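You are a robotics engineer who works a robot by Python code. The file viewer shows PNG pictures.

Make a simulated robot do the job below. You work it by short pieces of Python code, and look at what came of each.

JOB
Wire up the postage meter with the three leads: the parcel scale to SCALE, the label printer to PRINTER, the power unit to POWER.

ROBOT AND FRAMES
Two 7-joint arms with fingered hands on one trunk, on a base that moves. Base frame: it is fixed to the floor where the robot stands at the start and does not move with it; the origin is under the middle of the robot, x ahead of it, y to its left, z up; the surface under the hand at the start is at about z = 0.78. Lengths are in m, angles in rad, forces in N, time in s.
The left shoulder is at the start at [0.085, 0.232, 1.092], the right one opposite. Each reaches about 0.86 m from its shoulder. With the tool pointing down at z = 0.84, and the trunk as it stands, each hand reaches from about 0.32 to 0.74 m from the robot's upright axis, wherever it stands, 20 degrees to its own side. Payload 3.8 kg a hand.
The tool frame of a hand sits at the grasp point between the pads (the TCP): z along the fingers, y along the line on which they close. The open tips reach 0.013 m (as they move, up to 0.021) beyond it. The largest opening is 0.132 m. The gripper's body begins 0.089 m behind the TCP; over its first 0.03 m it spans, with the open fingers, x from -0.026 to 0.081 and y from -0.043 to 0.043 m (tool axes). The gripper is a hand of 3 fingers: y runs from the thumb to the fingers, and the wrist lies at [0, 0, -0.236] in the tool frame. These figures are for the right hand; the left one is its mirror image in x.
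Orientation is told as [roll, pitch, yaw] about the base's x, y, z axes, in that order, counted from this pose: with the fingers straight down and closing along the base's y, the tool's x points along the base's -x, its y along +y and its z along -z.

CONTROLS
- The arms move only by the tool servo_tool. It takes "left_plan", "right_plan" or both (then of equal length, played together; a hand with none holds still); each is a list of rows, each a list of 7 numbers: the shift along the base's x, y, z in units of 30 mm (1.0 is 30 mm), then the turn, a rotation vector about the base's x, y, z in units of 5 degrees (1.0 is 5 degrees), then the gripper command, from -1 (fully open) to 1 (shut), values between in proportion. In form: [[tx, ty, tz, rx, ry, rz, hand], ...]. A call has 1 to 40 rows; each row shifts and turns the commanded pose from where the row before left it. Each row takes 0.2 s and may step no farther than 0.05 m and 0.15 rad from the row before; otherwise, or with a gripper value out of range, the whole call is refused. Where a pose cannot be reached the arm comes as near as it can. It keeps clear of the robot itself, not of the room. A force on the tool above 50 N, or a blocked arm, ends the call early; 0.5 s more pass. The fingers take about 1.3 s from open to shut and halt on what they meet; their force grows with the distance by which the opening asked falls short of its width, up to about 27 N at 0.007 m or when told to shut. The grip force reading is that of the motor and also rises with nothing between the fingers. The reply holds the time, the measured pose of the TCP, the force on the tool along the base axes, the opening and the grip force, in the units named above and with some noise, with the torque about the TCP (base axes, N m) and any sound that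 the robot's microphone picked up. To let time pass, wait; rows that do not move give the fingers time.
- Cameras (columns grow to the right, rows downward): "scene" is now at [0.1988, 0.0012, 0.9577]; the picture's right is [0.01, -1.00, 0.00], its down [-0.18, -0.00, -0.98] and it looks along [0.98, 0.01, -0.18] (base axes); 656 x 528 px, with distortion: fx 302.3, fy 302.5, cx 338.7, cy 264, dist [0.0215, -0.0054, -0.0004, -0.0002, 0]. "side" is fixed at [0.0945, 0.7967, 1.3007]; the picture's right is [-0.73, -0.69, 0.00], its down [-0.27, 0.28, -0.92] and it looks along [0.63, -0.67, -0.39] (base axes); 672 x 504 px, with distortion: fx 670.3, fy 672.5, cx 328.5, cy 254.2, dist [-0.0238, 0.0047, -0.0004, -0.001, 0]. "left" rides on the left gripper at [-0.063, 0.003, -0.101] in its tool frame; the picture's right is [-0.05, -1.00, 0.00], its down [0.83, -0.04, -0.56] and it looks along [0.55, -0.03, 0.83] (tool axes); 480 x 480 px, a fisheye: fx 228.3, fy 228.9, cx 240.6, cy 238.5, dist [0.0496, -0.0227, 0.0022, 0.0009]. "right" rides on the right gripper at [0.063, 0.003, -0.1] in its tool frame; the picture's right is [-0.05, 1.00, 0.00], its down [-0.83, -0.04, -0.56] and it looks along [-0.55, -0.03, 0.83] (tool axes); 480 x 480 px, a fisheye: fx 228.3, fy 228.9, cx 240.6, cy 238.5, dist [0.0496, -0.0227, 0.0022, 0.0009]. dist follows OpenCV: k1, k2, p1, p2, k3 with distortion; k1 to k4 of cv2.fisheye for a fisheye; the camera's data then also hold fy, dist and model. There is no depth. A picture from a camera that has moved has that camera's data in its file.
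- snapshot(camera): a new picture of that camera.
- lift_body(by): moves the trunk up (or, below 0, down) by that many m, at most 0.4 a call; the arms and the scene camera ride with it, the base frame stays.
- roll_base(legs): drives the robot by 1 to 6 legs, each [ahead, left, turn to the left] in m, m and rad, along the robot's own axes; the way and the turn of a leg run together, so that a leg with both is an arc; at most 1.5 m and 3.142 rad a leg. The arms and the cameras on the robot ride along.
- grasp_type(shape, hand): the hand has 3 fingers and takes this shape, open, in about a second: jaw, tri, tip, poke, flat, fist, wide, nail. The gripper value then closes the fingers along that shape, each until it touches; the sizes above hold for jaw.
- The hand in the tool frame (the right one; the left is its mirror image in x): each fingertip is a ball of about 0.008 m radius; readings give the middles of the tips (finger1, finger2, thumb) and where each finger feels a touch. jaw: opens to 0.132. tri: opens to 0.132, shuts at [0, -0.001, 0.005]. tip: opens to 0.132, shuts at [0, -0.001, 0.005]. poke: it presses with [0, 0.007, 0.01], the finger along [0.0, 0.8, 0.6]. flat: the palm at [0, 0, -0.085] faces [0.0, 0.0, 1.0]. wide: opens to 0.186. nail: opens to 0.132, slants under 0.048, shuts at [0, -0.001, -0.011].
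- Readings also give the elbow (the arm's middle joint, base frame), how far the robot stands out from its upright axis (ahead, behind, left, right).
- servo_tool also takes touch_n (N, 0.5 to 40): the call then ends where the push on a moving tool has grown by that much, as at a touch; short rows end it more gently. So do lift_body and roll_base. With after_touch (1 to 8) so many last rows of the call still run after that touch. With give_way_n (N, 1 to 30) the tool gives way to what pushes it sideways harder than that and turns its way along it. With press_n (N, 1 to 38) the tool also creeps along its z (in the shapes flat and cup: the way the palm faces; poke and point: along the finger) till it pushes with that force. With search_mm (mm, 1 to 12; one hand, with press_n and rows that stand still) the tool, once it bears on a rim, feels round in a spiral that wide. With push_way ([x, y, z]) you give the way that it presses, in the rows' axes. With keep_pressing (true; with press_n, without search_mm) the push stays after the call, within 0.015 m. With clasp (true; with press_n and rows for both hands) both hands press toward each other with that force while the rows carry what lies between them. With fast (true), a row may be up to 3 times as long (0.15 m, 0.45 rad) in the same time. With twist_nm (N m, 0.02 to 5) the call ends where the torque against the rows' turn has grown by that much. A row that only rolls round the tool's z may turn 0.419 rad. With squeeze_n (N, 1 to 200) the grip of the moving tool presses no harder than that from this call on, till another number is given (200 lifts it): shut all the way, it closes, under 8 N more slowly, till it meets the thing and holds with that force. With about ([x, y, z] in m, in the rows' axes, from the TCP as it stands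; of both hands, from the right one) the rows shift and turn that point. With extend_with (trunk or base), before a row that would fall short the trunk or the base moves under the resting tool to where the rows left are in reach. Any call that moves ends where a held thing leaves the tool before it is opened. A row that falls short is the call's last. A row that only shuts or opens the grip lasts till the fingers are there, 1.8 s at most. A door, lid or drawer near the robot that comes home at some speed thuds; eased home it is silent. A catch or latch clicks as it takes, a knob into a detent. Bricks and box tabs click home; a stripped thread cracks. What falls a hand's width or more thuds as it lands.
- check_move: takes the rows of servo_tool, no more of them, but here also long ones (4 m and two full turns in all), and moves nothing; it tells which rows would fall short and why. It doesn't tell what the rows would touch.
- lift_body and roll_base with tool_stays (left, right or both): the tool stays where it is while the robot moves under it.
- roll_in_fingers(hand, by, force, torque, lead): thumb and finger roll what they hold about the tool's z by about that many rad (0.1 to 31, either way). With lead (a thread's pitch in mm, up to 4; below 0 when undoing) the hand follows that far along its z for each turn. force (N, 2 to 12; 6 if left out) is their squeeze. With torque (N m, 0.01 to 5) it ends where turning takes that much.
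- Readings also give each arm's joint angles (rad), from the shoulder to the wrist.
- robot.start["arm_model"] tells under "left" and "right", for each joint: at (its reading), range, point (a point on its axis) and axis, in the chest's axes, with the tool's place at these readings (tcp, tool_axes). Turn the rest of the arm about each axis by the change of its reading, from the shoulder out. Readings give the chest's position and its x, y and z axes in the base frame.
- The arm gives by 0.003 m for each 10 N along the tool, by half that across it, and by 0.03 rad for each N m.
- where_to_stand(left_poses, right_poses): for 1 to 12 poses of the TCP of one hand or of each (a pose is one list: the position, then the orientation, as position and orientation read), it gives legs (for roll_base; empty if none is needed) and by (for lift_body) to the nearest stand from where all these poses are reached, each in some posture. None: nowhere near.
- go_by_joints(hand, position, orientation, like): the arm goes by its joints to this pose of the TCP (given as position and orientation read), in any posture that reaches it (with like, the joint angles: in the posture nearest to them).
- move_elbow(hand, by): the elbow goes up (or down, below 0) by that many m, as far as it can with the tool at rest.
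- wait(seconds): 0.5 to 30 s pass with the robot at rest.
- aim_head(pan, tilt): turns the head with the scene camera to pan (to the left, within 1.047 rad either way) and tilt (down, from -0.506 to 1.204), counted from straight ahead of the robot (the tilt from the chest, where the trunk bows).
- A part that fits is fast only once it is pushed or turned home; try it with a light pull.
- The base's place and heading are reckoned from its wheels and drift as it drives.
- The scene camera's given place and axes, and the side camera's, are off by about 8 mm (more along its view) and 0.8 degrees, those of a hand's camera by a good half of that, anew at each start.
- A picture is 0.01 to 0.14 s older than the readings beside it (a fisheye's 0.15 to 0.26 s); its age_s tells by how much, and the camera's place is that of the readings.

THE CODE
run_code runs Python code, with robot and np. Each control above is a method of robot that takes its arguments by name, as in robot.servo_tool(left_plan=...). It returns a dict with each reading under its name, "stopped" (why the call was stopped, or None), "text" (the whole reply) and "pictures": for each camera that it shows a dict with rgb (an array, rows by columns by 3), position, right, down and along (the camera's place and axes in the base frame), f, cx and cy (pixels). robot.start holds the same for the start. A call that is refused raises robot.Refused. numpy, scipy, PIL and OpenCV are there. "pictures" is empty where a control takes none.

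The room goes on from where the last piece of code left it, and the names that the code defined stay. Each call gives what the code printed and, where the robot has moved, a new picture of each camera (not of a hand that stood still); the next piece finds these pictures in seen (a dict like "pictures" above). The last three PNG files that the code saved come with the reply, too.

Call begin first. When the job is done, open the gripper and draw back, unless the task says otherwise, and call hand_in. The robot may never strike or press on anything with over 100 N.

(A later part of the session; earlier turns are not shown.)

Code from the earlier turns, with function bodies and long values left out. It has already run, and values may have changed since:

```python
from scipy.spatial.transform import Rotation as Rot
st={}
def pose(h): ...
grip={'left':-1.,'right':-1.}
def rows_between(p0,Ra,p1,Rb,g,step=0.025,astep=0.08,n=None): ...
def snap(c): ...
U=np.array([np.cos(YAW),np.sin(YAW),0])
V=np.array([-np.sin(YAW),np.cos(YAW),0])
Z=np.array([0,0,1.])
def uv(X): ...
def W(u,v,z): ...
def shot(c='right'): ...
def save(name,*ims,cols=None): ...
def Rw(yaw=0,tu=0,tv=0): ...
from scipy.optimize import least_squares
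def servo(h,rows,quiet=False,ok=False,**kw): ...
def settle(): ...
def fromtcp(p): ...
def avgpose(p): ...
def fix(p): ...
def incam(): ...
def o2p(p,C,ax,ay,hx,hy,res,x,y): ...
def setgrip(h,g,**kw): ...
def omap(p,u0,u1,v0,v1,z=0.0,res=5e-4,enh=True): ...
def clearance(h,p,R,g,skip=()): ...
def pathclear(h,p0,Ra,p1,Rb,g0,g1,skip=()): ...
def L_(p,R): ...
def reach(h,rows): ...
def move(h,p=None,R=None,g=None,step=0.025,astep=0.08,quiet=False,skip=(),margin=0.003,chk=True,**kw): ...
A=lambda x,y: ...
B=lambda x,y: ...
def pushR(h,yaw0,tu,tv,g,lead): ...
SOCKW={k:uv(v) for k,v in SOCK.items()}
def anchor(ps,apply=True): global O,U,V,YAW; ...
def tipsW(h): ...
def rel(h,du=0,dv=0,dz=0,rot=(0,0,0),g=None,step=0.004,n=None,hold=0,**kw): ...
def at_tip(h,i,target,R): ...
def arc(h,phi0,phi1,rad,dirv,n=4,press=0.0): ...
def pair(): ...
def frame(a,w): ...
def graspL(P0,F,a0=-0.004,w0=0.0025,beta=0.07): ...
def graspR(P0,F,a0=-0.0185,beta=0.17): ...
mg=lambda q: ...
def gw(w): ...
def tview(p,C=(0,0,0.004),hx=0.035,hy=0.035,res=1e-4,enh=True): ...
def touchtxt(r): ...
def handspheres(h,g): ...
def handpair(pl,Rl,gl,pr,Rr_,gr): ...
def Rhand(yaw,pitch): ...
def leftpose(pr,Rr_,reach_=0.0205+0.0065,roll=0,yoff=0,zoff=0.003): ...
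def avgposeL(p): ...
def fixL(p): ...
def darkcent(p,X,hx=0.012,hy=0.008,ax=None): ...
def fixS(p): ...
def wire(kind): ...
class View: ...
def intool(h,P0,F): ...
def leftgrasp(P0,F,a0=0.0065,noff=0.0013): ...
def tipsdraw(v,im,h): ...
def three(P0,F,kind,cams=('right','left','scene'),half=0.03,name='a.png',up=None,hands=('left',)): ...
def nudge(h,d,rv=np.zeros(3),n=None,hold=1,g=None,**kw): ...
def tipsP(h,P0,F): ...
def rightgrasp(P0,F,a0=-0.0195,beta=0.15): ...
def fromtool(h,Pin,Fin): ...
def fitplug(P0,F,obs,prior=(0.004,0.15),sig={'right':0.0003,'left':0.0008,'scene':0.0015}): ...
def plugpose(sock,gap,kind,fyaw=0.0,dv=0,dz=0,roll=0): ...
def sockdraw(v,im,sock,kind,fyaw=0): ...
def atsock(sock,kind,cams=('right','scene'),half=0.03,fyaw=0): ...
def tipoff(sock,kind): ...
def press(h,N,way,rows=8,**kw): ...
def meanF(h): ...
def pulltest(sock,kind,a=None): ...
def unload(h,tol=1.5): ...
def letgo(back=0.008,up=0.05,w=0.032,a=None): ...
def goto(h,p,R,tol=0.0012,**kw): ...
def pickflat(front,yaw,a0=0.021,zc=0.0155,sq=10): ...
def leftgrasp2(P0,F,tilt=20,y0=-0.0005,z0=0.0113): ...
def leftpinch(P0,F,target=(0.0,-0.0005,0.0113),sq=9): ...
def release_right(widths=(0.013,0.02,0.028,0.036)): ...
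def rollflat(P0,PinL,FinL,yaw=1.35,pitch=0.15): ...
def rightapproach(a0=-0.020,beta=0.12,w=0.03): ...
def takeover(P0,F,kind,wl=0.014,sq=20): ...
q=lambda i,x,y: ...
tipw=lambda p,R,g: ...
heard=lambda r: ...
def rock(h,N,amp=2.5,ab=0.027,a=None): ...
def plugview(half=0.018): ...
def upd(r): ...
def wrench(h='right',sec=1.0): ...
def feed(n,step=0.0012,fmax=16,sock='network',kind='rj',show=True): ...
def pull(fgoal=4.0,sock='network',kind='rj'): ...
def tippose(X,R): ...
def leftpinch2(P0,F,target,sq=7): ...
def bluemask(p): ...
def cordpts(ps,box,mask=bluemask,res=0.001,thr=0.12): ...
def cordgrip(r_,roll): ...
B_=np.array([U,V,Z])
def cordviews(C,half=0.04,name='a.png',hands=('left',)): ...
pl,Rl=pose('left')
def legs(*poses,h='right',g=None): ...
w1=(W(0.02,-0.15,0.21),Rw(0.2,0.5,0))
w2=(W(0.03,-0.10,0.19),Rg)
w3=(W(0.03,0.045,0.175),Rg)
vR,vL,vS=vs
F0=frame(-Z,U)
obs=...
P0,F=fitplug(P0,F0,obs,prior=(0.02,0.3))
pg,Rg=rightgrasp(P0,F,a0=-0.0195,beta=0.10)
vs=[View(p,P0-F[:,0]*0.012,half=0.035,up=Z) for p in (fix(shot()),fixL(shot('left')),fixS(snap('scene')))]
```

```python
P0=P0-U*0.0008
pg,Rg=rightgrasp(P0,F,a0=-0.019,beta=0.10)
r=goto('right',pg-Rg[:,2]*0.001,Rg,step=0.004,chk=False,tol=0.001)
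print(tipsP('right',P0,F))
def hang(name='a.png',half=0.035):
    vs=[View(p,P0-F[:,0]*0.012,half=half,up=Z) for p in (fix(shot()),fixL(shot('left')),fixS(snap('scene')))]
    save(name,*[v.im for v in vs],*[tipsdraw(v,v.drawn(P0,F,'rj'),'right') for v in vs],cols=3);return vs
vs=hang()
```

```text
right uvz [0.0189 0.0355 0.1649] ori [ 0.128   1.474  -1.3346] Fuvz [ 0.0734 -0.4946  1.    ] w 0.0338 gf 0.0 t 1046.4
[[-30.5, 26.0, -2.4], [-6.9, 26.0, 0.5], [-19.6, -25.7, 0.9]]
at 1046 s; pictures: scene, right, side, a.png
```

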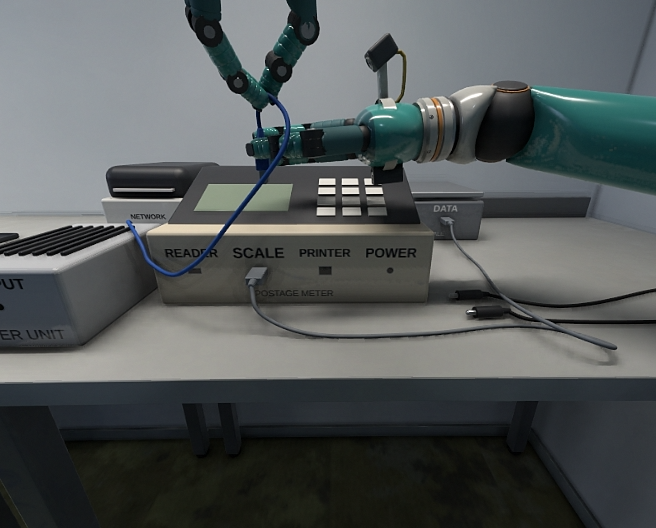

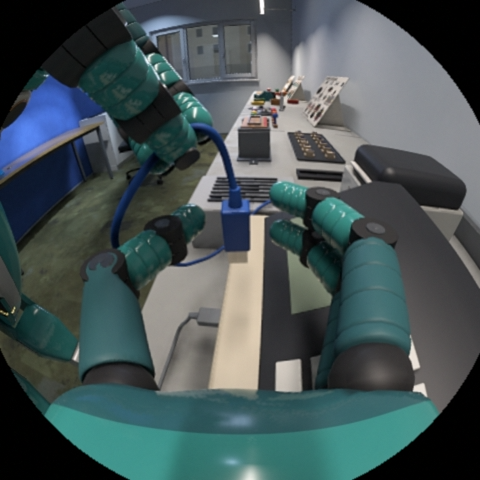

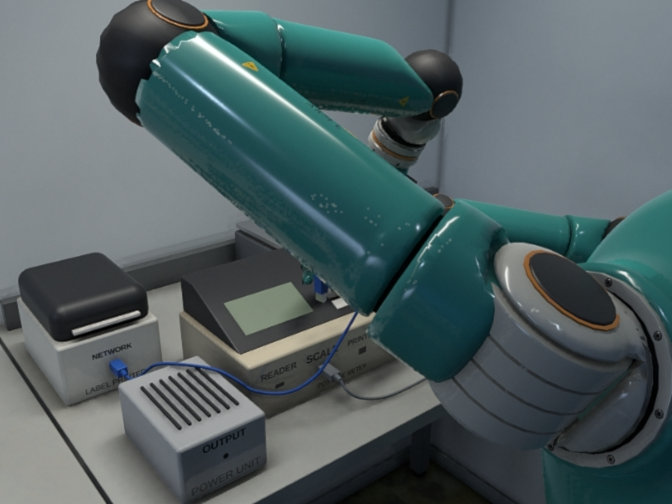

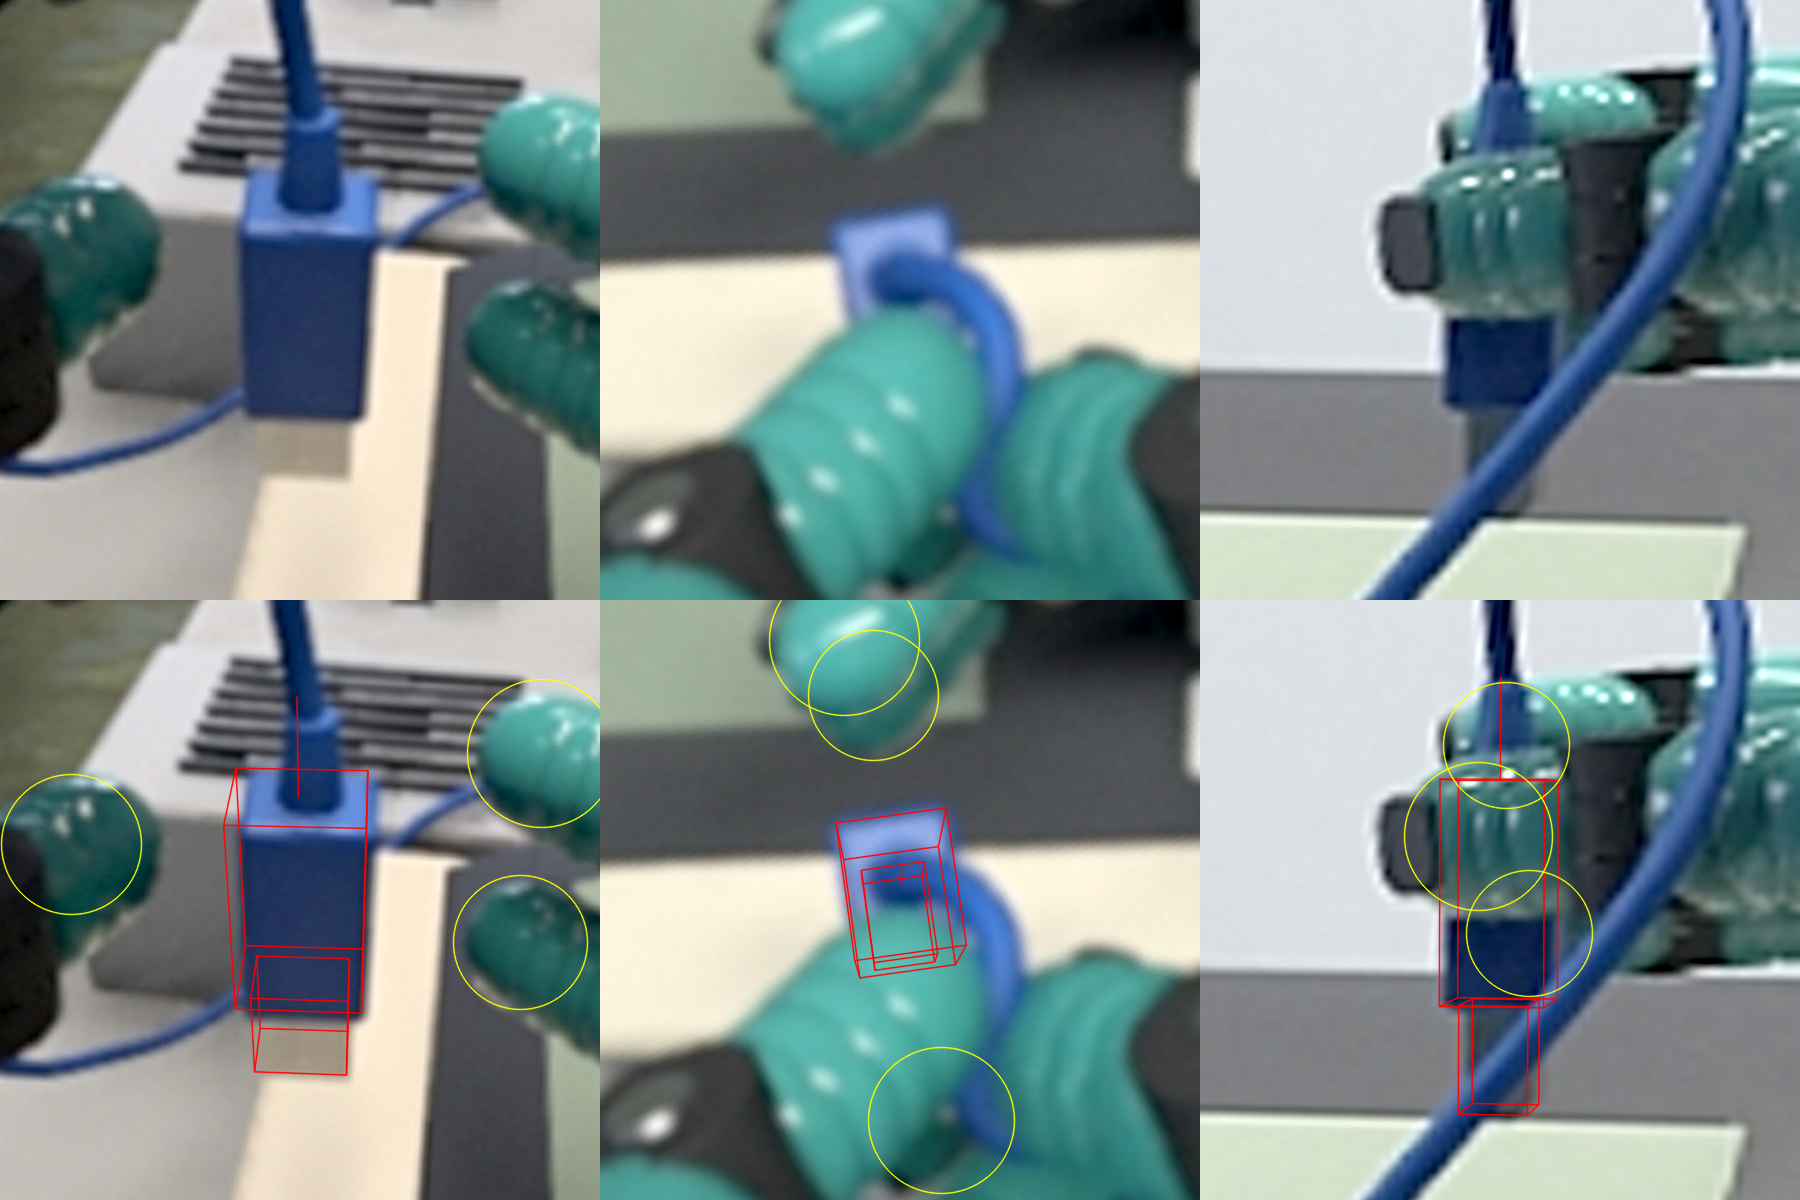

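```python
r=setgrip('right',1.0,squeeze_n=7);r=nudge('right',[0,0,0],hold=4);print(tipsP('right',P0,F))
r=setgrip('right',1.0,squeeze_n=16);r=nudge('right',[0,0,0],hold=3);print(tipsP('right',P0,F),st['right_fingertips'])
vs=hang()
```

```text
right uvz [0.019  0.0354 0.1649] ori [ 0.128   1.475  -1.3336] Fuvz [ 0.0881 -0.5935  0.2   ] w 0.0099 gf 7.2 t 1049.2 | left_mean force: [0.05, 0.28, -0.49] | right_mean force: [-0.12, -0.02, 0.53] | right_touch: [[0.0089, 0.0062, 0.0046], [-0.011, 0.0068, 0.0046], [-0.0004, -0.0063, 0.003]]
[[-31.5, 11.8, -1.2], [-7.0, 13.3, 1.0], [-19.4, -13.4, -0.5]]
right uvz [0.019  0.0354 0.1649] ori [ 0.128   1.475  -1.3356] Fuvz [-0.4143  0.7473  0.7   ] w 0.009 gf 16.4 t 1050.8 | left_mean force: [0.38, -0.24, -0.88] | right_mean force: [-0.08, 0.17, 0.06] | right_touch: [[0.0092, 0.0057, 0.0039], [-0.0115, 0.0069, 0.0049], [-0.0006, -0.0064, 0.0036]]
[[-30.6, 11.2, -1.6], [-7.1, 12.2, 1.1], [-18.7, -12.2, 1.1]] [[0.0118, 0.0103, 0.0052], [-0.0118, 0.0113, 0.0049], [-0.0002, -0.0131, 0.0037]]
at 1051 s; pictures: scene, right, side, a.png
```

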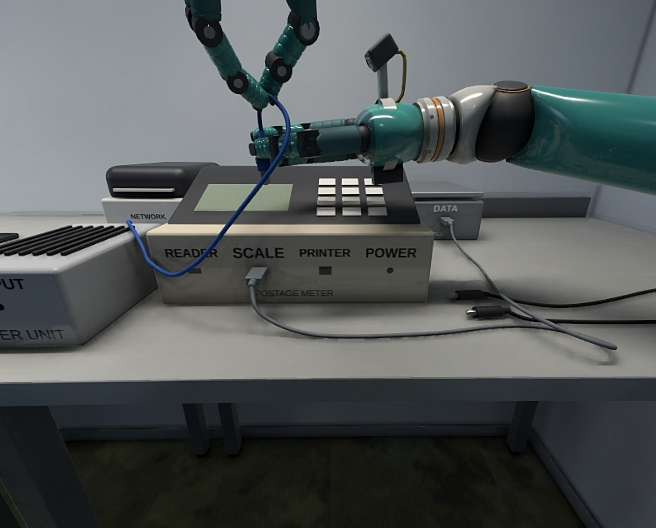

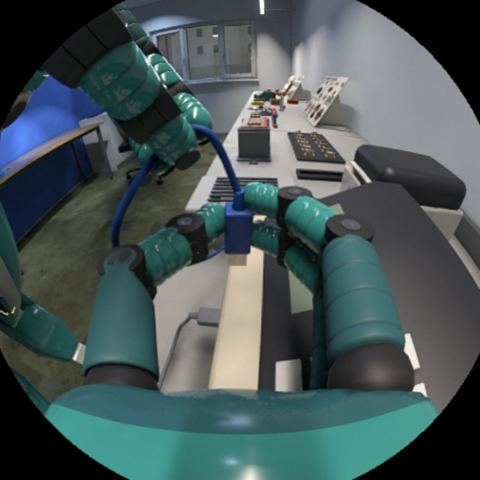

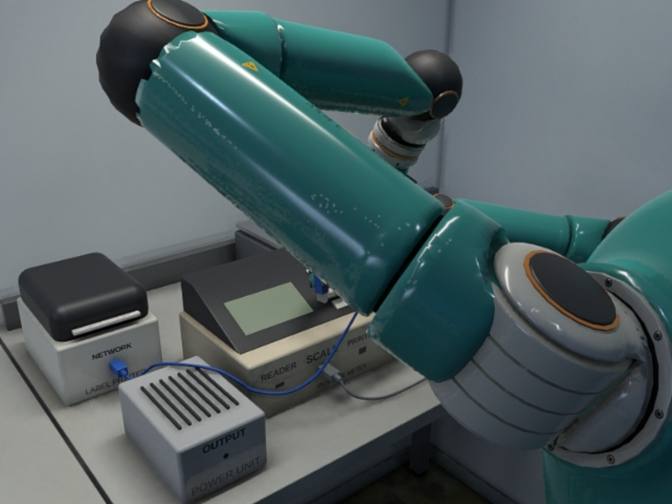

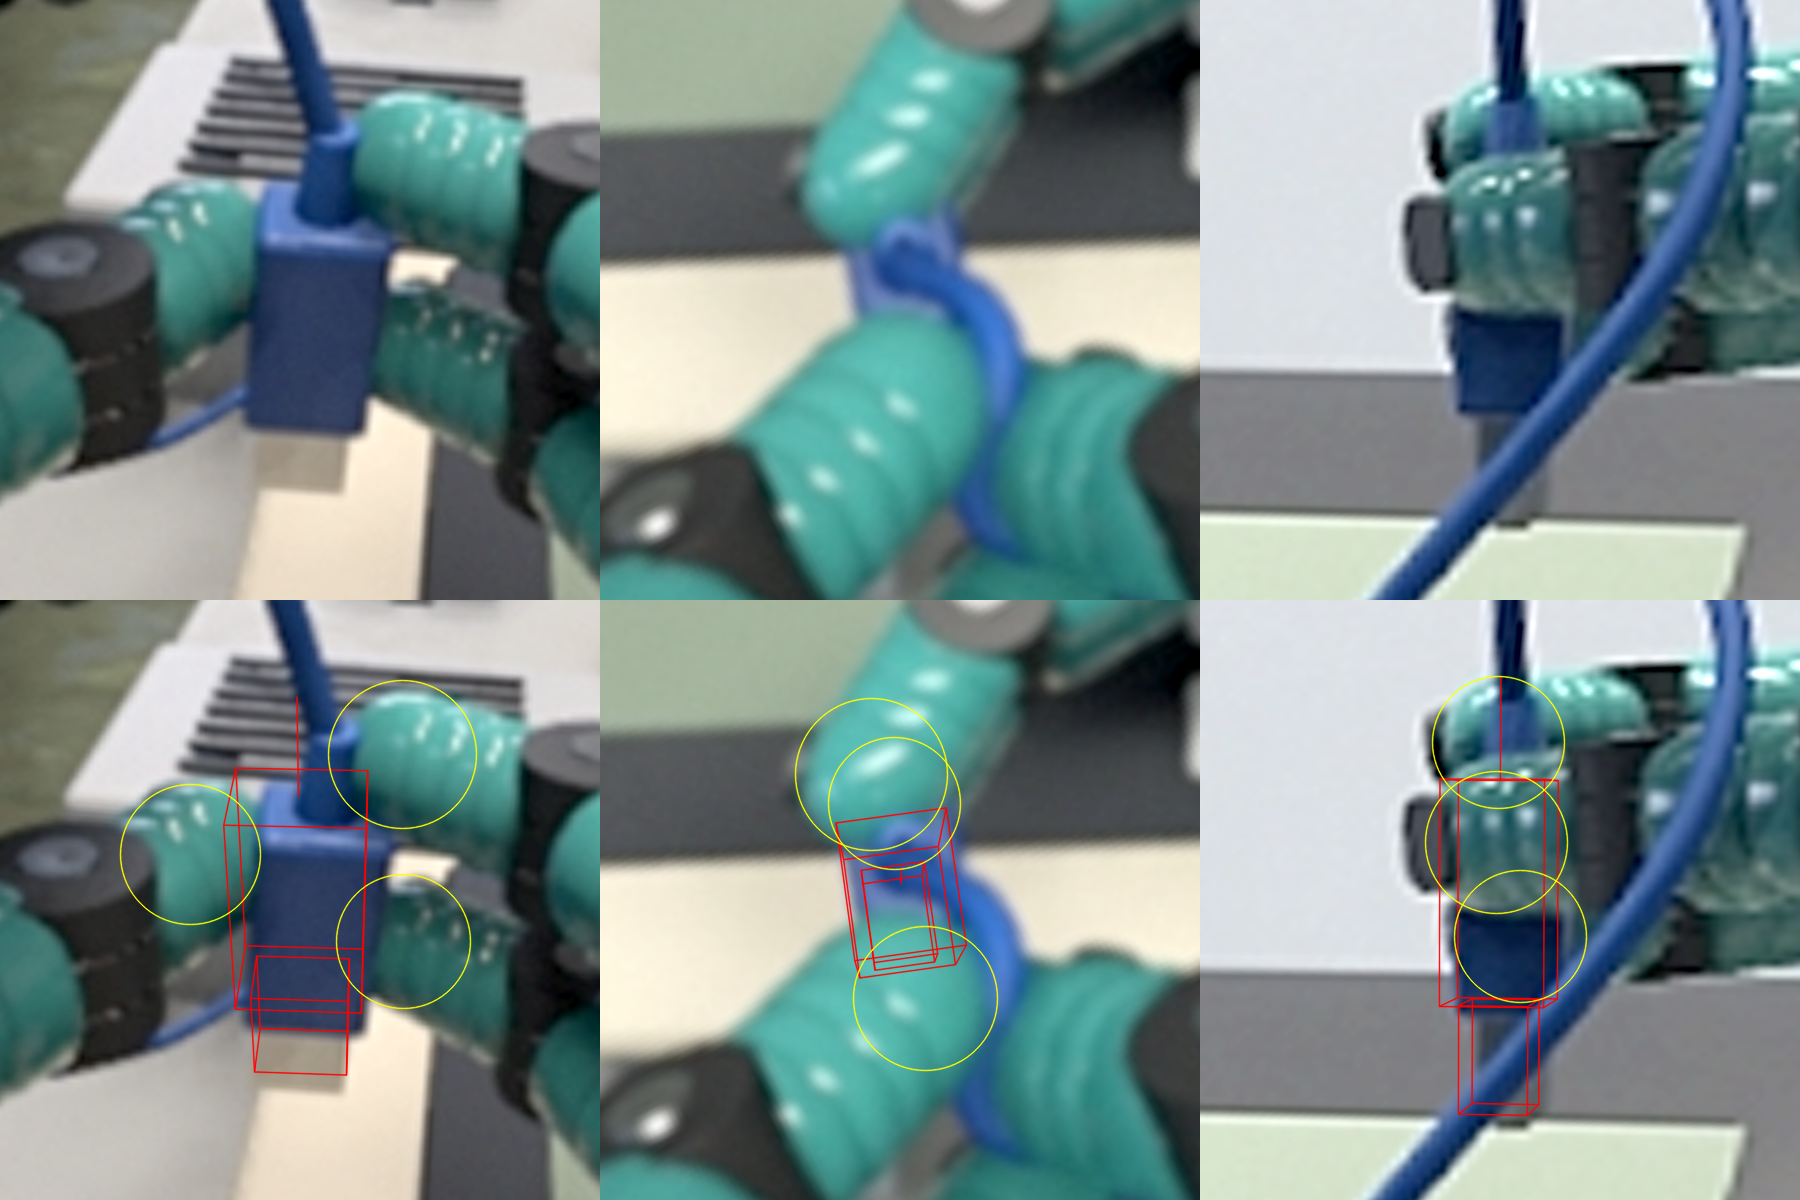

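```python
vR,vL,vS=vs
obs=[(vR,(-26,-7.5,6),(256,243)),(vR,(-26,7.5,6),(390,249)),(vR,(0,-7.5,6),(246,428)),(vR,(0,7.5,6),(365,434)),(vR,(11,-5.85,4),(254,486)),(vR,(11,5.85,4),(343,492)),(vR,(-26,-7.5,-6),(264,186)),
(vS,(0,-7.5,-6),(258,411)),(vS,(-38,0,0),(313,92)),(vS,(12.5,0,0),(315,525)),(vL,(-26,7.5,6),(356,208))]
P0,F=fitplug(P0,F,obs,sig={'right':0.001,'left':0.0008,'scene':0.001})
# take the plug's place in the tool from the right camera alone for the sideways part
PinR,FinR=intool('right',P0,F);print(PinR,FinR.round(3))
r=servo('left',[[0,0,0,0,0,0,gw(0.022)]]*5,quiet=True)
pl,Rl=pose('left')
r=move('left',pl-Rl[:,2]*0.05,Rl,step=0.01,quiet=True)
r=move('left',W(-0.01,0.17,0.30),Rw(0.3,-0.2,-0.3),quiet=True)
r=move('left',W(0.04,0.33,0.32),Rw(0,-0.2,0))
pr_,Rr_=pose('right')
r=move('right',W(-0.02,0.0,0.19),Rr_,step=0.015,quiet=True)
r=move('right',W(-0.045,-0.02,0.16),Rw(0,0.0,-0.1),step=0.012,astep=0.08)
print(st['right_joint angles'],uv(np.array(st['right_elbow'])))
```

```text
fit shift [ 1.6 -1.3  1.9] turn a,w,n [-2.  -1.3 -5.4] view offs [ 2.   0.2  0.2 -0.2  0.4  1. ] res mm [-0.4 -0.1  0.7  0.6 -0.5 -0.   0.4  0.4 -0.2 -0.3  0.3 -0.2 -0.4 -0.1 -0.1  0.5 -0.1 -0.1  0.2 -0.2 -0.1 -0.2]
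[-0.0206 -0.0022  0.005 ] [[-0.993 -0.091 -0.079]
 [-0.094  0.995  0.037]
 [ 0.075  0.044 -0.996]]
left uvz [0.0374 0.3306 0.3182] ori [-0.199   0.003  -0.0036] Fuvz [-0.2674 -0.2419 -0.3   ] w 0.0234 gf 0.0 t 1058.0 | right_touch: [[0.0094, 0.0064, 0.0041], [-0.0112, 0.0069, 0.0053], [-0.0004, -0.0069, 0.0046]]
right uvz [-0.0446 -0.0215  0.1599] ori [-0.005  -0.1     0.0064] Fuvz [-0.0548 -0.3114 -0.3   ] w 0.009 gf 16.2 t 1064.7 | right_touch: [[0.0098, 0.0057, 0.004], [-0.0114, 0.0072, 0.0053], [-0.0001, -0.0071, 0.0035]]
[2.112, 0.695, -1.173, 1.855, 1.662, -1.703, 0.072] [-0.0724 -0.3167  0.3542]
at 1065 s; pictures: scene, right, left, side
```

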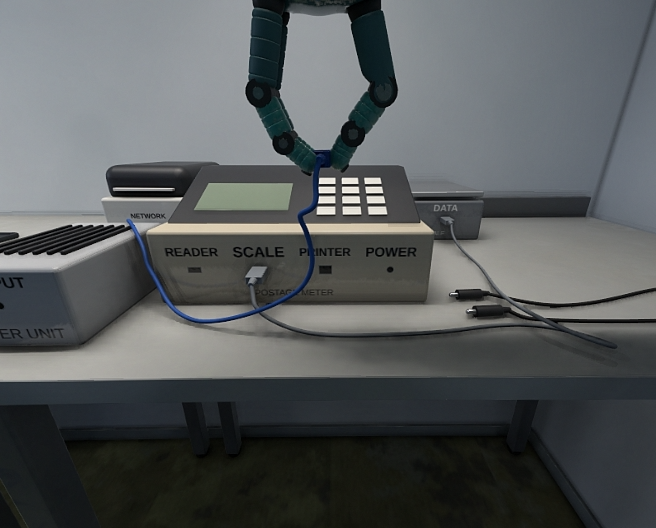

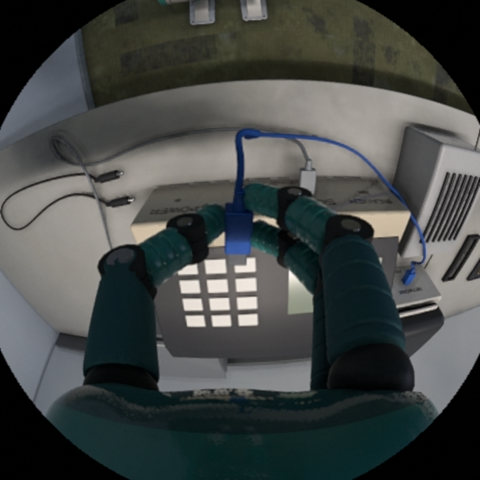

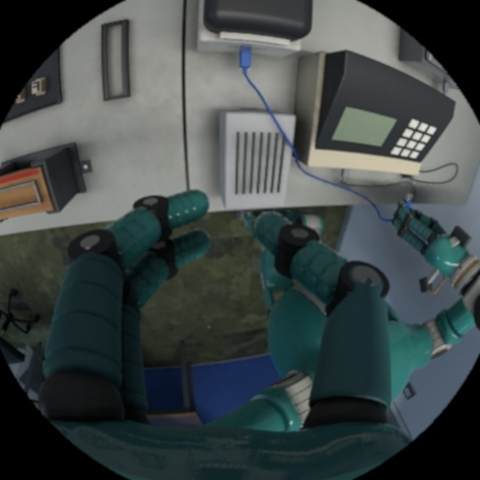

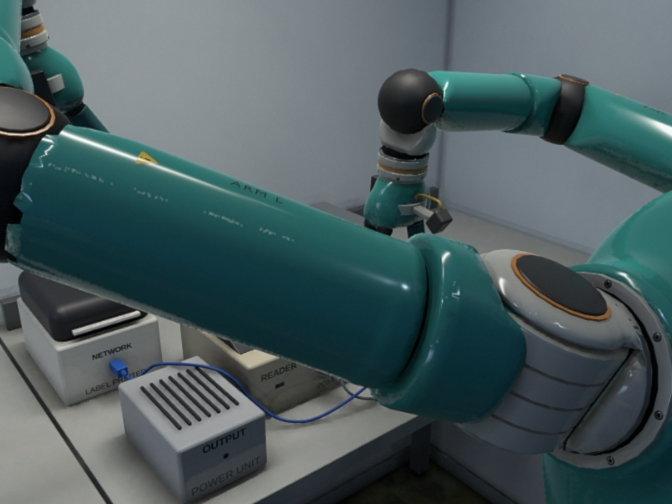

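```python
PinR=PinR+np.array([0,0.0018,0])
pi_,Ri_=plugpose(SOCKW['printer'],0.012,'rj')
print(uv(pi_),clearance('right',pi_,Ri_,gw(0.011)),clearance('right',pi_+U*0.0245,Ri_,gw(0.011)))
r=move('right',pi_+Z*0.05-U*0.005,Ri_,step=0.012,quiet=True)
r=goto('right',pi_,Ri_,step=0.006,touch_n=4,ok=True)
vs=atsock(SOCKW['printer'],'rj')
```

```text
[-0.0393 -0.0221  0.0449] (np.float64(0.023520950998746435), 'meter', array([-0.012,  0.024, -0.018])) (np.float64(-0.0009790490012535676), 'meter', array([-0.012,  0.024, -0.018]))
right uvz [-0.0387 -0.0222  0.0444] ori [ 0.039  -0.08    0.0854] Fuvz [-0.2566  0.3663  0.3   ] w 0.009 gf 16.0 t 1069.9 | left_mean force: [0.18, 0.26, -0.13] | right_mean force: [0.15, 0.13, -0.2] | right_touch: [[0.0103, 0.006, 0.0043], [-0.0103, 0.0073, 0.0049], [0.0003, -0.0072, 0.004]]
tip - socket (u,v,z) mm [-11.4  -0.2  -0.5]
at 1070 s; pictures: scene, right, side, a.png
```

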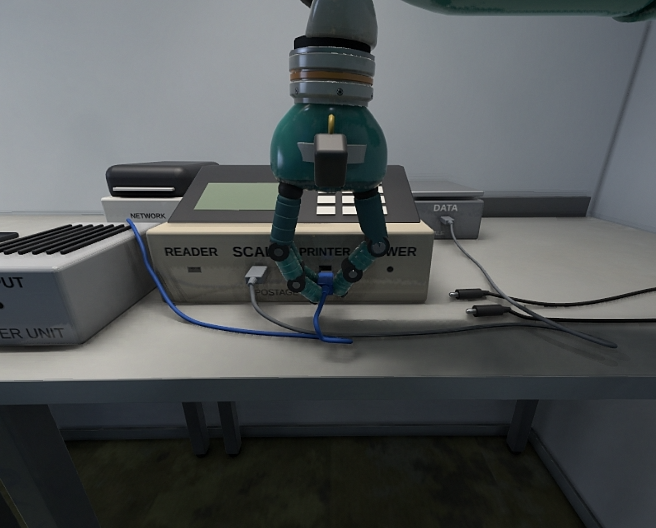

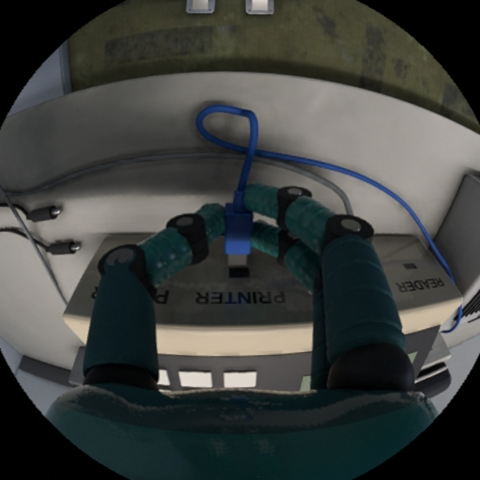

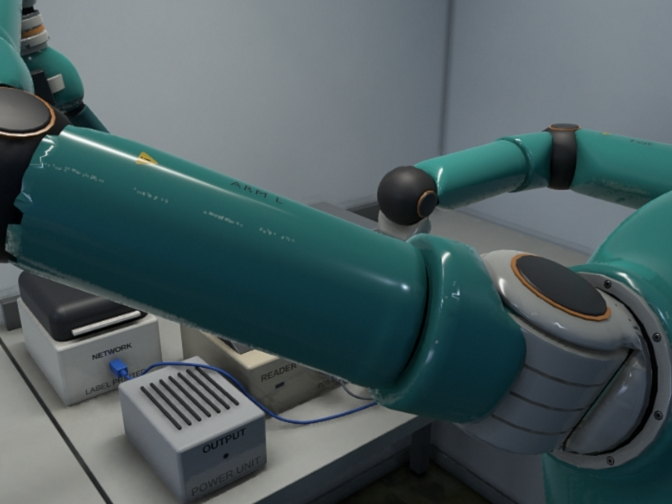

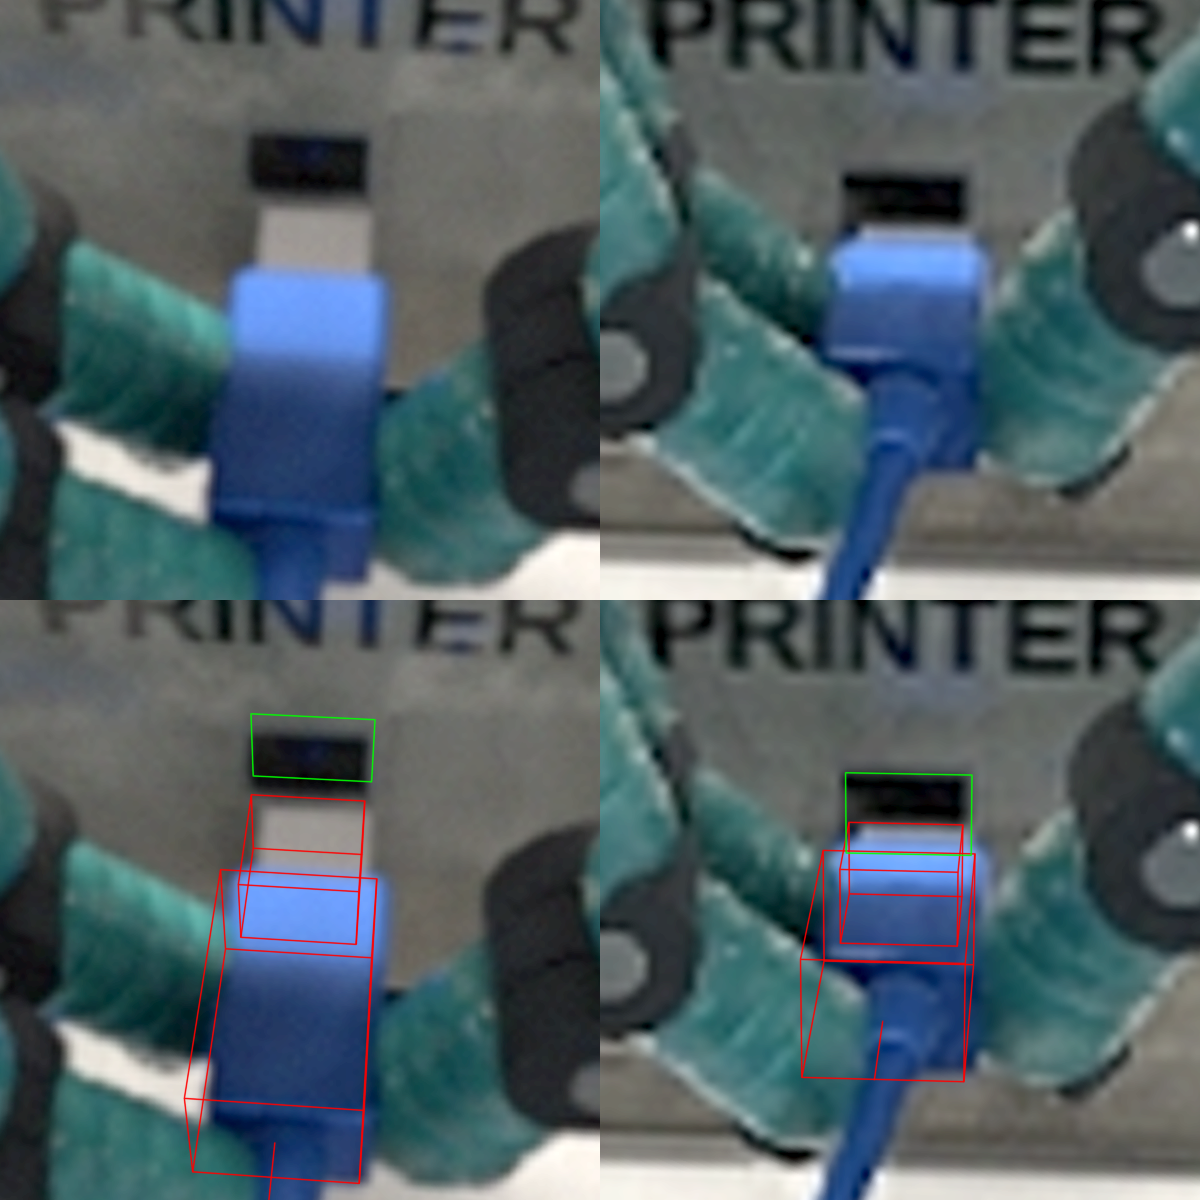

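```python
vR,vS=vs;P0,F=fromtool('right',PinR,FinR)
obs=[(vR,(0,7.5,6),(232,268)),(vR,(0,-7.5,6),(388,275)),(vR,(-26,7.5,6),(211,510)),(vR,(-26,-7.5,6),(376,518)),(vR,(-26,-7.5,-6),(366,582)),(vR,(11,5.85,4),(260,202)),(vR,(11,-5.85,4),(373,207)),
(vS,(0,7.5,6),(235,243)),(vS,(0,-7.5,6),(384,243)),(vS,(-26,7.5,6),(226,356)),(vS,(-26,-7.5,6),(382,362)),(vS,(-26,-7.5,-6),(378,468))]
P0,F=fitplug(P0,F,obs,sig={'right':0.0002,'left':0.0008,'scene':0.0005});PinR,FinR=intool('right',P0,F);print(PinR,FinR.round(3))
def tri2(obs,X0):
    s=least_squares(lambda q:np.concatenate([v.px(W(*q))[0]-np.array(px) for v,px in obs]),X0,x_scale=0.001);return s.x,s.fun
x,e=tri2([(vR,(309,132)),(vS,(305,174))],SOCKW['printer']);print(x-[0,0,0.00435],e)
SOCKW['printer2']=x-[0,0,0.00435]
pi_,Ri_=plugpose(SOCKW['printer2'],0.004,'rj')
r=goto('right',pi_,Ri_,step=0.002,touch_n=3,ok=True,tol=0.0008)
vs=atsock(SOCKW['printer2'],'rj',half=0.022)
```

```text
fit shift [-0.2 -1.1  0.7] turn a,w,n [ 0.6 -1.8  0.9] view offs [-0.   0.   0.1 -0.5] res mm [-0.1  0.1  0.   0.2 -1.  -0.5  0.6 -0.2  0.8  0.3 -0.2 -0.1  0.  -0.  -0.1 -0.3  0.3  0.1 -0.9  0.1  0.  -0.   0.1  1. ]
[-0.0203 -0.0014  0.0042] [[-0.996 -0.076 -0.047]
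 [-0.078  0.997  0.029]
 [ 0.044  0.032 -0.998]]
[ 0.0017 -0.0203  0.0434] [-0.243  -0.0107  0.2421  0.0075]
right uvz [-0.0345 -0.0211  0.0459] ori [ 0.026  -0.051   0.0804] Fuvz [ 1.1174 -0.0362 -0.3   ] w 0.009 gf 15.8 t 1072.2 | left_mean force: [-0.13, 0.0, 0.18] | right_mean force: [0.04, 0.11, 0.22] | right_touch: [[0.009, 0.0058, 0.0044], [-0.0109, 0.0068, 0.0052], [-0.0002, -0.007, 0.004]]
tip - socket (u,v,z) mm [-3.1 -0.4 -0.6]
at 1072 s; pictures: scene, right, side, a.png
```

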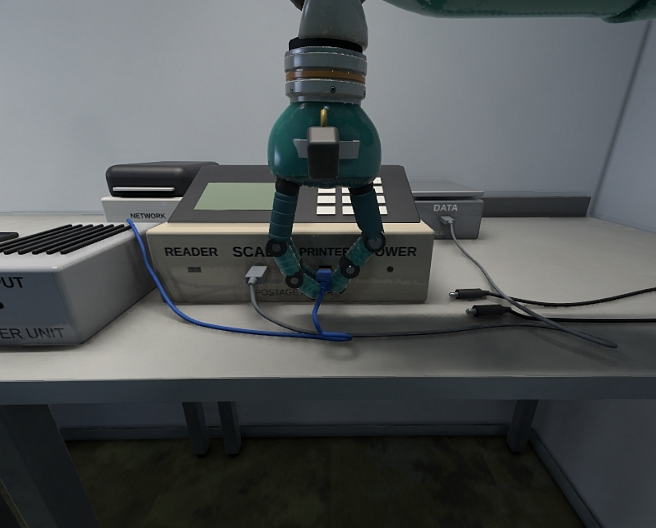

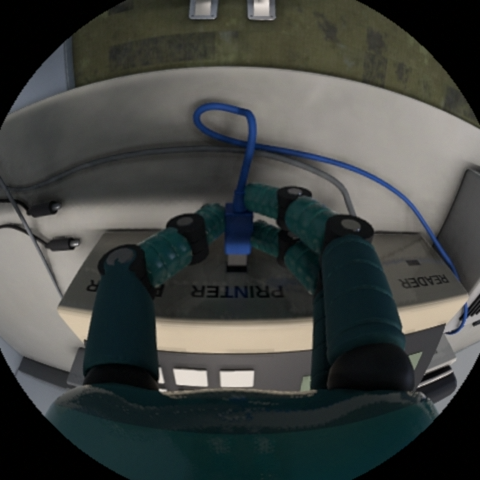

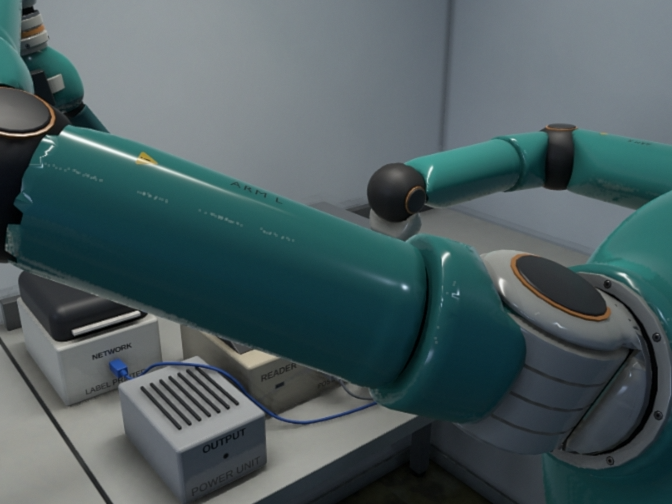

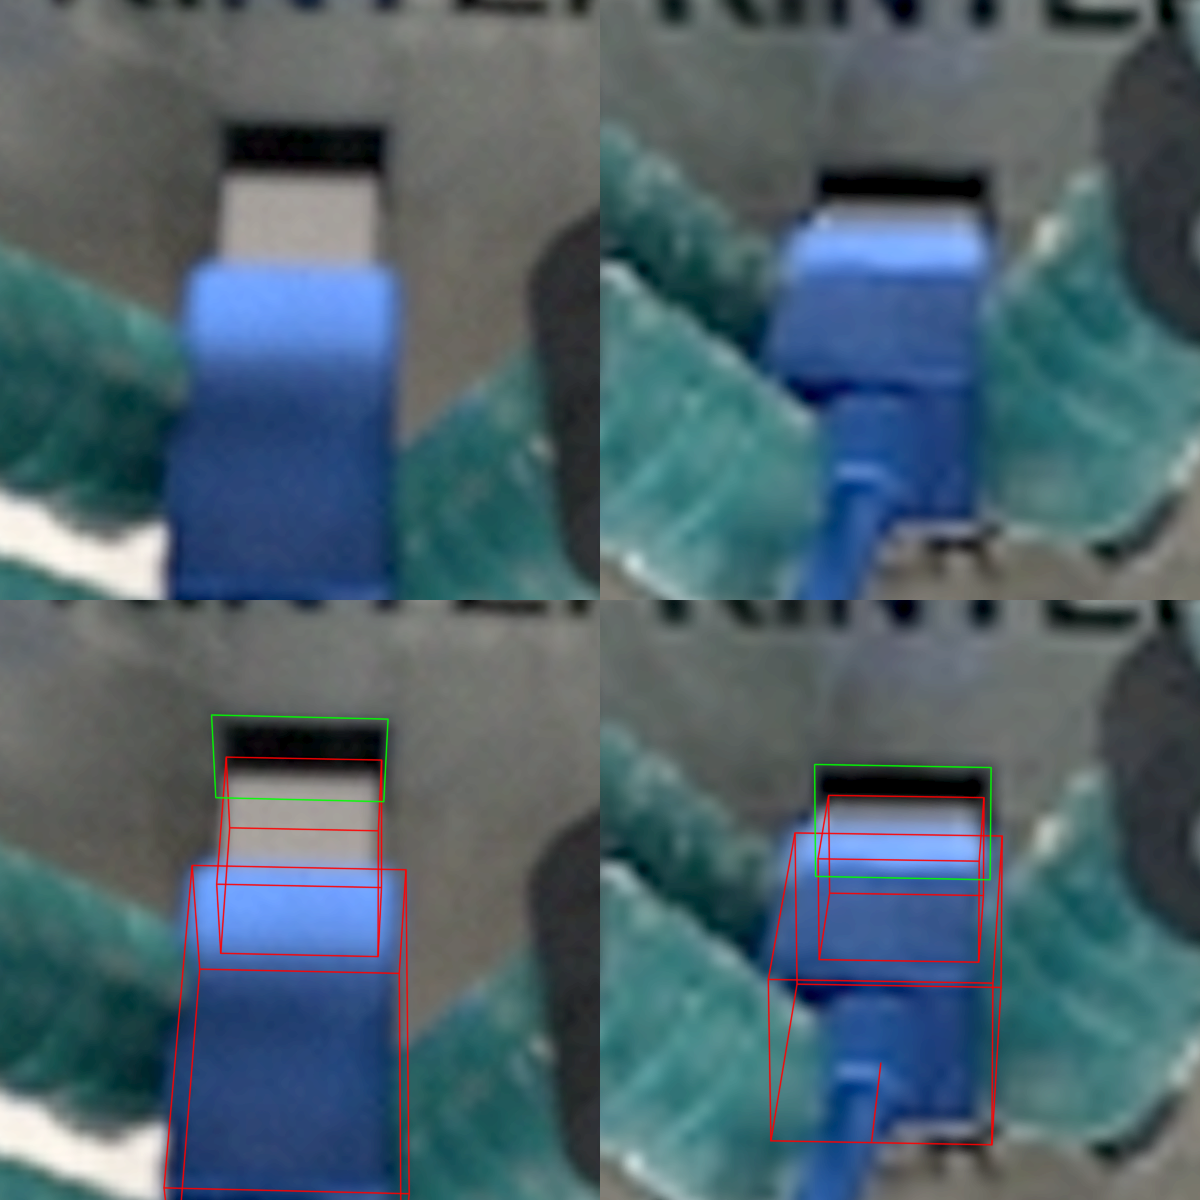

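```python
r=nudge('right',U*0.002-V*0.0002,n=2,quiet=True,ok=True,touch_n=3)
feed(14,step=0.0013,fmax=14,sock='printer2')
```

```text
0 step [1.3 0.  0. ] F [0.2 0.4 0.3] M [-0.014  0.001 -0.028] [0.9 0.2 0.7]
1 step [1.3 0.3 0. ] F [0.  0.4 0.4] M [ 0.006  0.009 -0.001] [ 2.4 -0.8 -0.7]
2 step [1.3 0.  0. ] F [-0.5 -0.8  0.5] M [ 0.015 -0.007  0.041] [1.3 0.4 0.1]
3 step [ 1.3 -0.5  0. ] F [-2.4  0.6  0.9] M [ 0.015 -0.005  0.019] [ 3.4 -0.5 -0.1]
4 step [1.3 0.  0. ] F [-3.2  0.8  0.7] M [-0.004 -0.006 -0.025] [ 4.3 -0.7  0.1]
5 step [1.3 0.3 0. ] F [-4.   0.7  0.8] M [ 0.001  0.006 -0.024] [ 4.5 -1.8  0.1]
6 step [1.3 0.3 0. ] F [-3.7  0.8  0.9] M [-0.005 -0.012 -0.02 ] [ 7.  -0.3 -0.1]
7 step [1.3 0.  0. ] F [-4.3  0.4  1.6] M [ 0.015  0.007 -0.014] [ 7.5 -0.2 -0.7]
8 step [1.3 0.  0. ] F [-6.2 -1.   0.8] M [ 0.015  0.008 -0.015] [ 8.6 -0.8 -1.6]
9 step [1.3 0.  0. ] F [-7.1  0.1  0.3] M [-0.015 -0.005 -0.018] [ 9.1 -1.  -1.5]
10 step [1.3 0.  0. ] F [-8.6 -0.3  0.8] M [ 0.002 -0.015 -0.003] [ 9.2  0.8 -0.5]
11 step [1.3 0.  0. ] F [-9.8  0.3  0.6] M [-0.006  0.019 -0.019] [ 9.5 -0.2  0.2]
>>> HEARD snap 1099.4
12 step [1.3 0.  0. ] F [-7.4 -0.2  0.4] M [-0.007 -0.03   0.003] [12.1  0.9 -1.4]
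at 1101 s; pictures: scene, right, side, a.png
```

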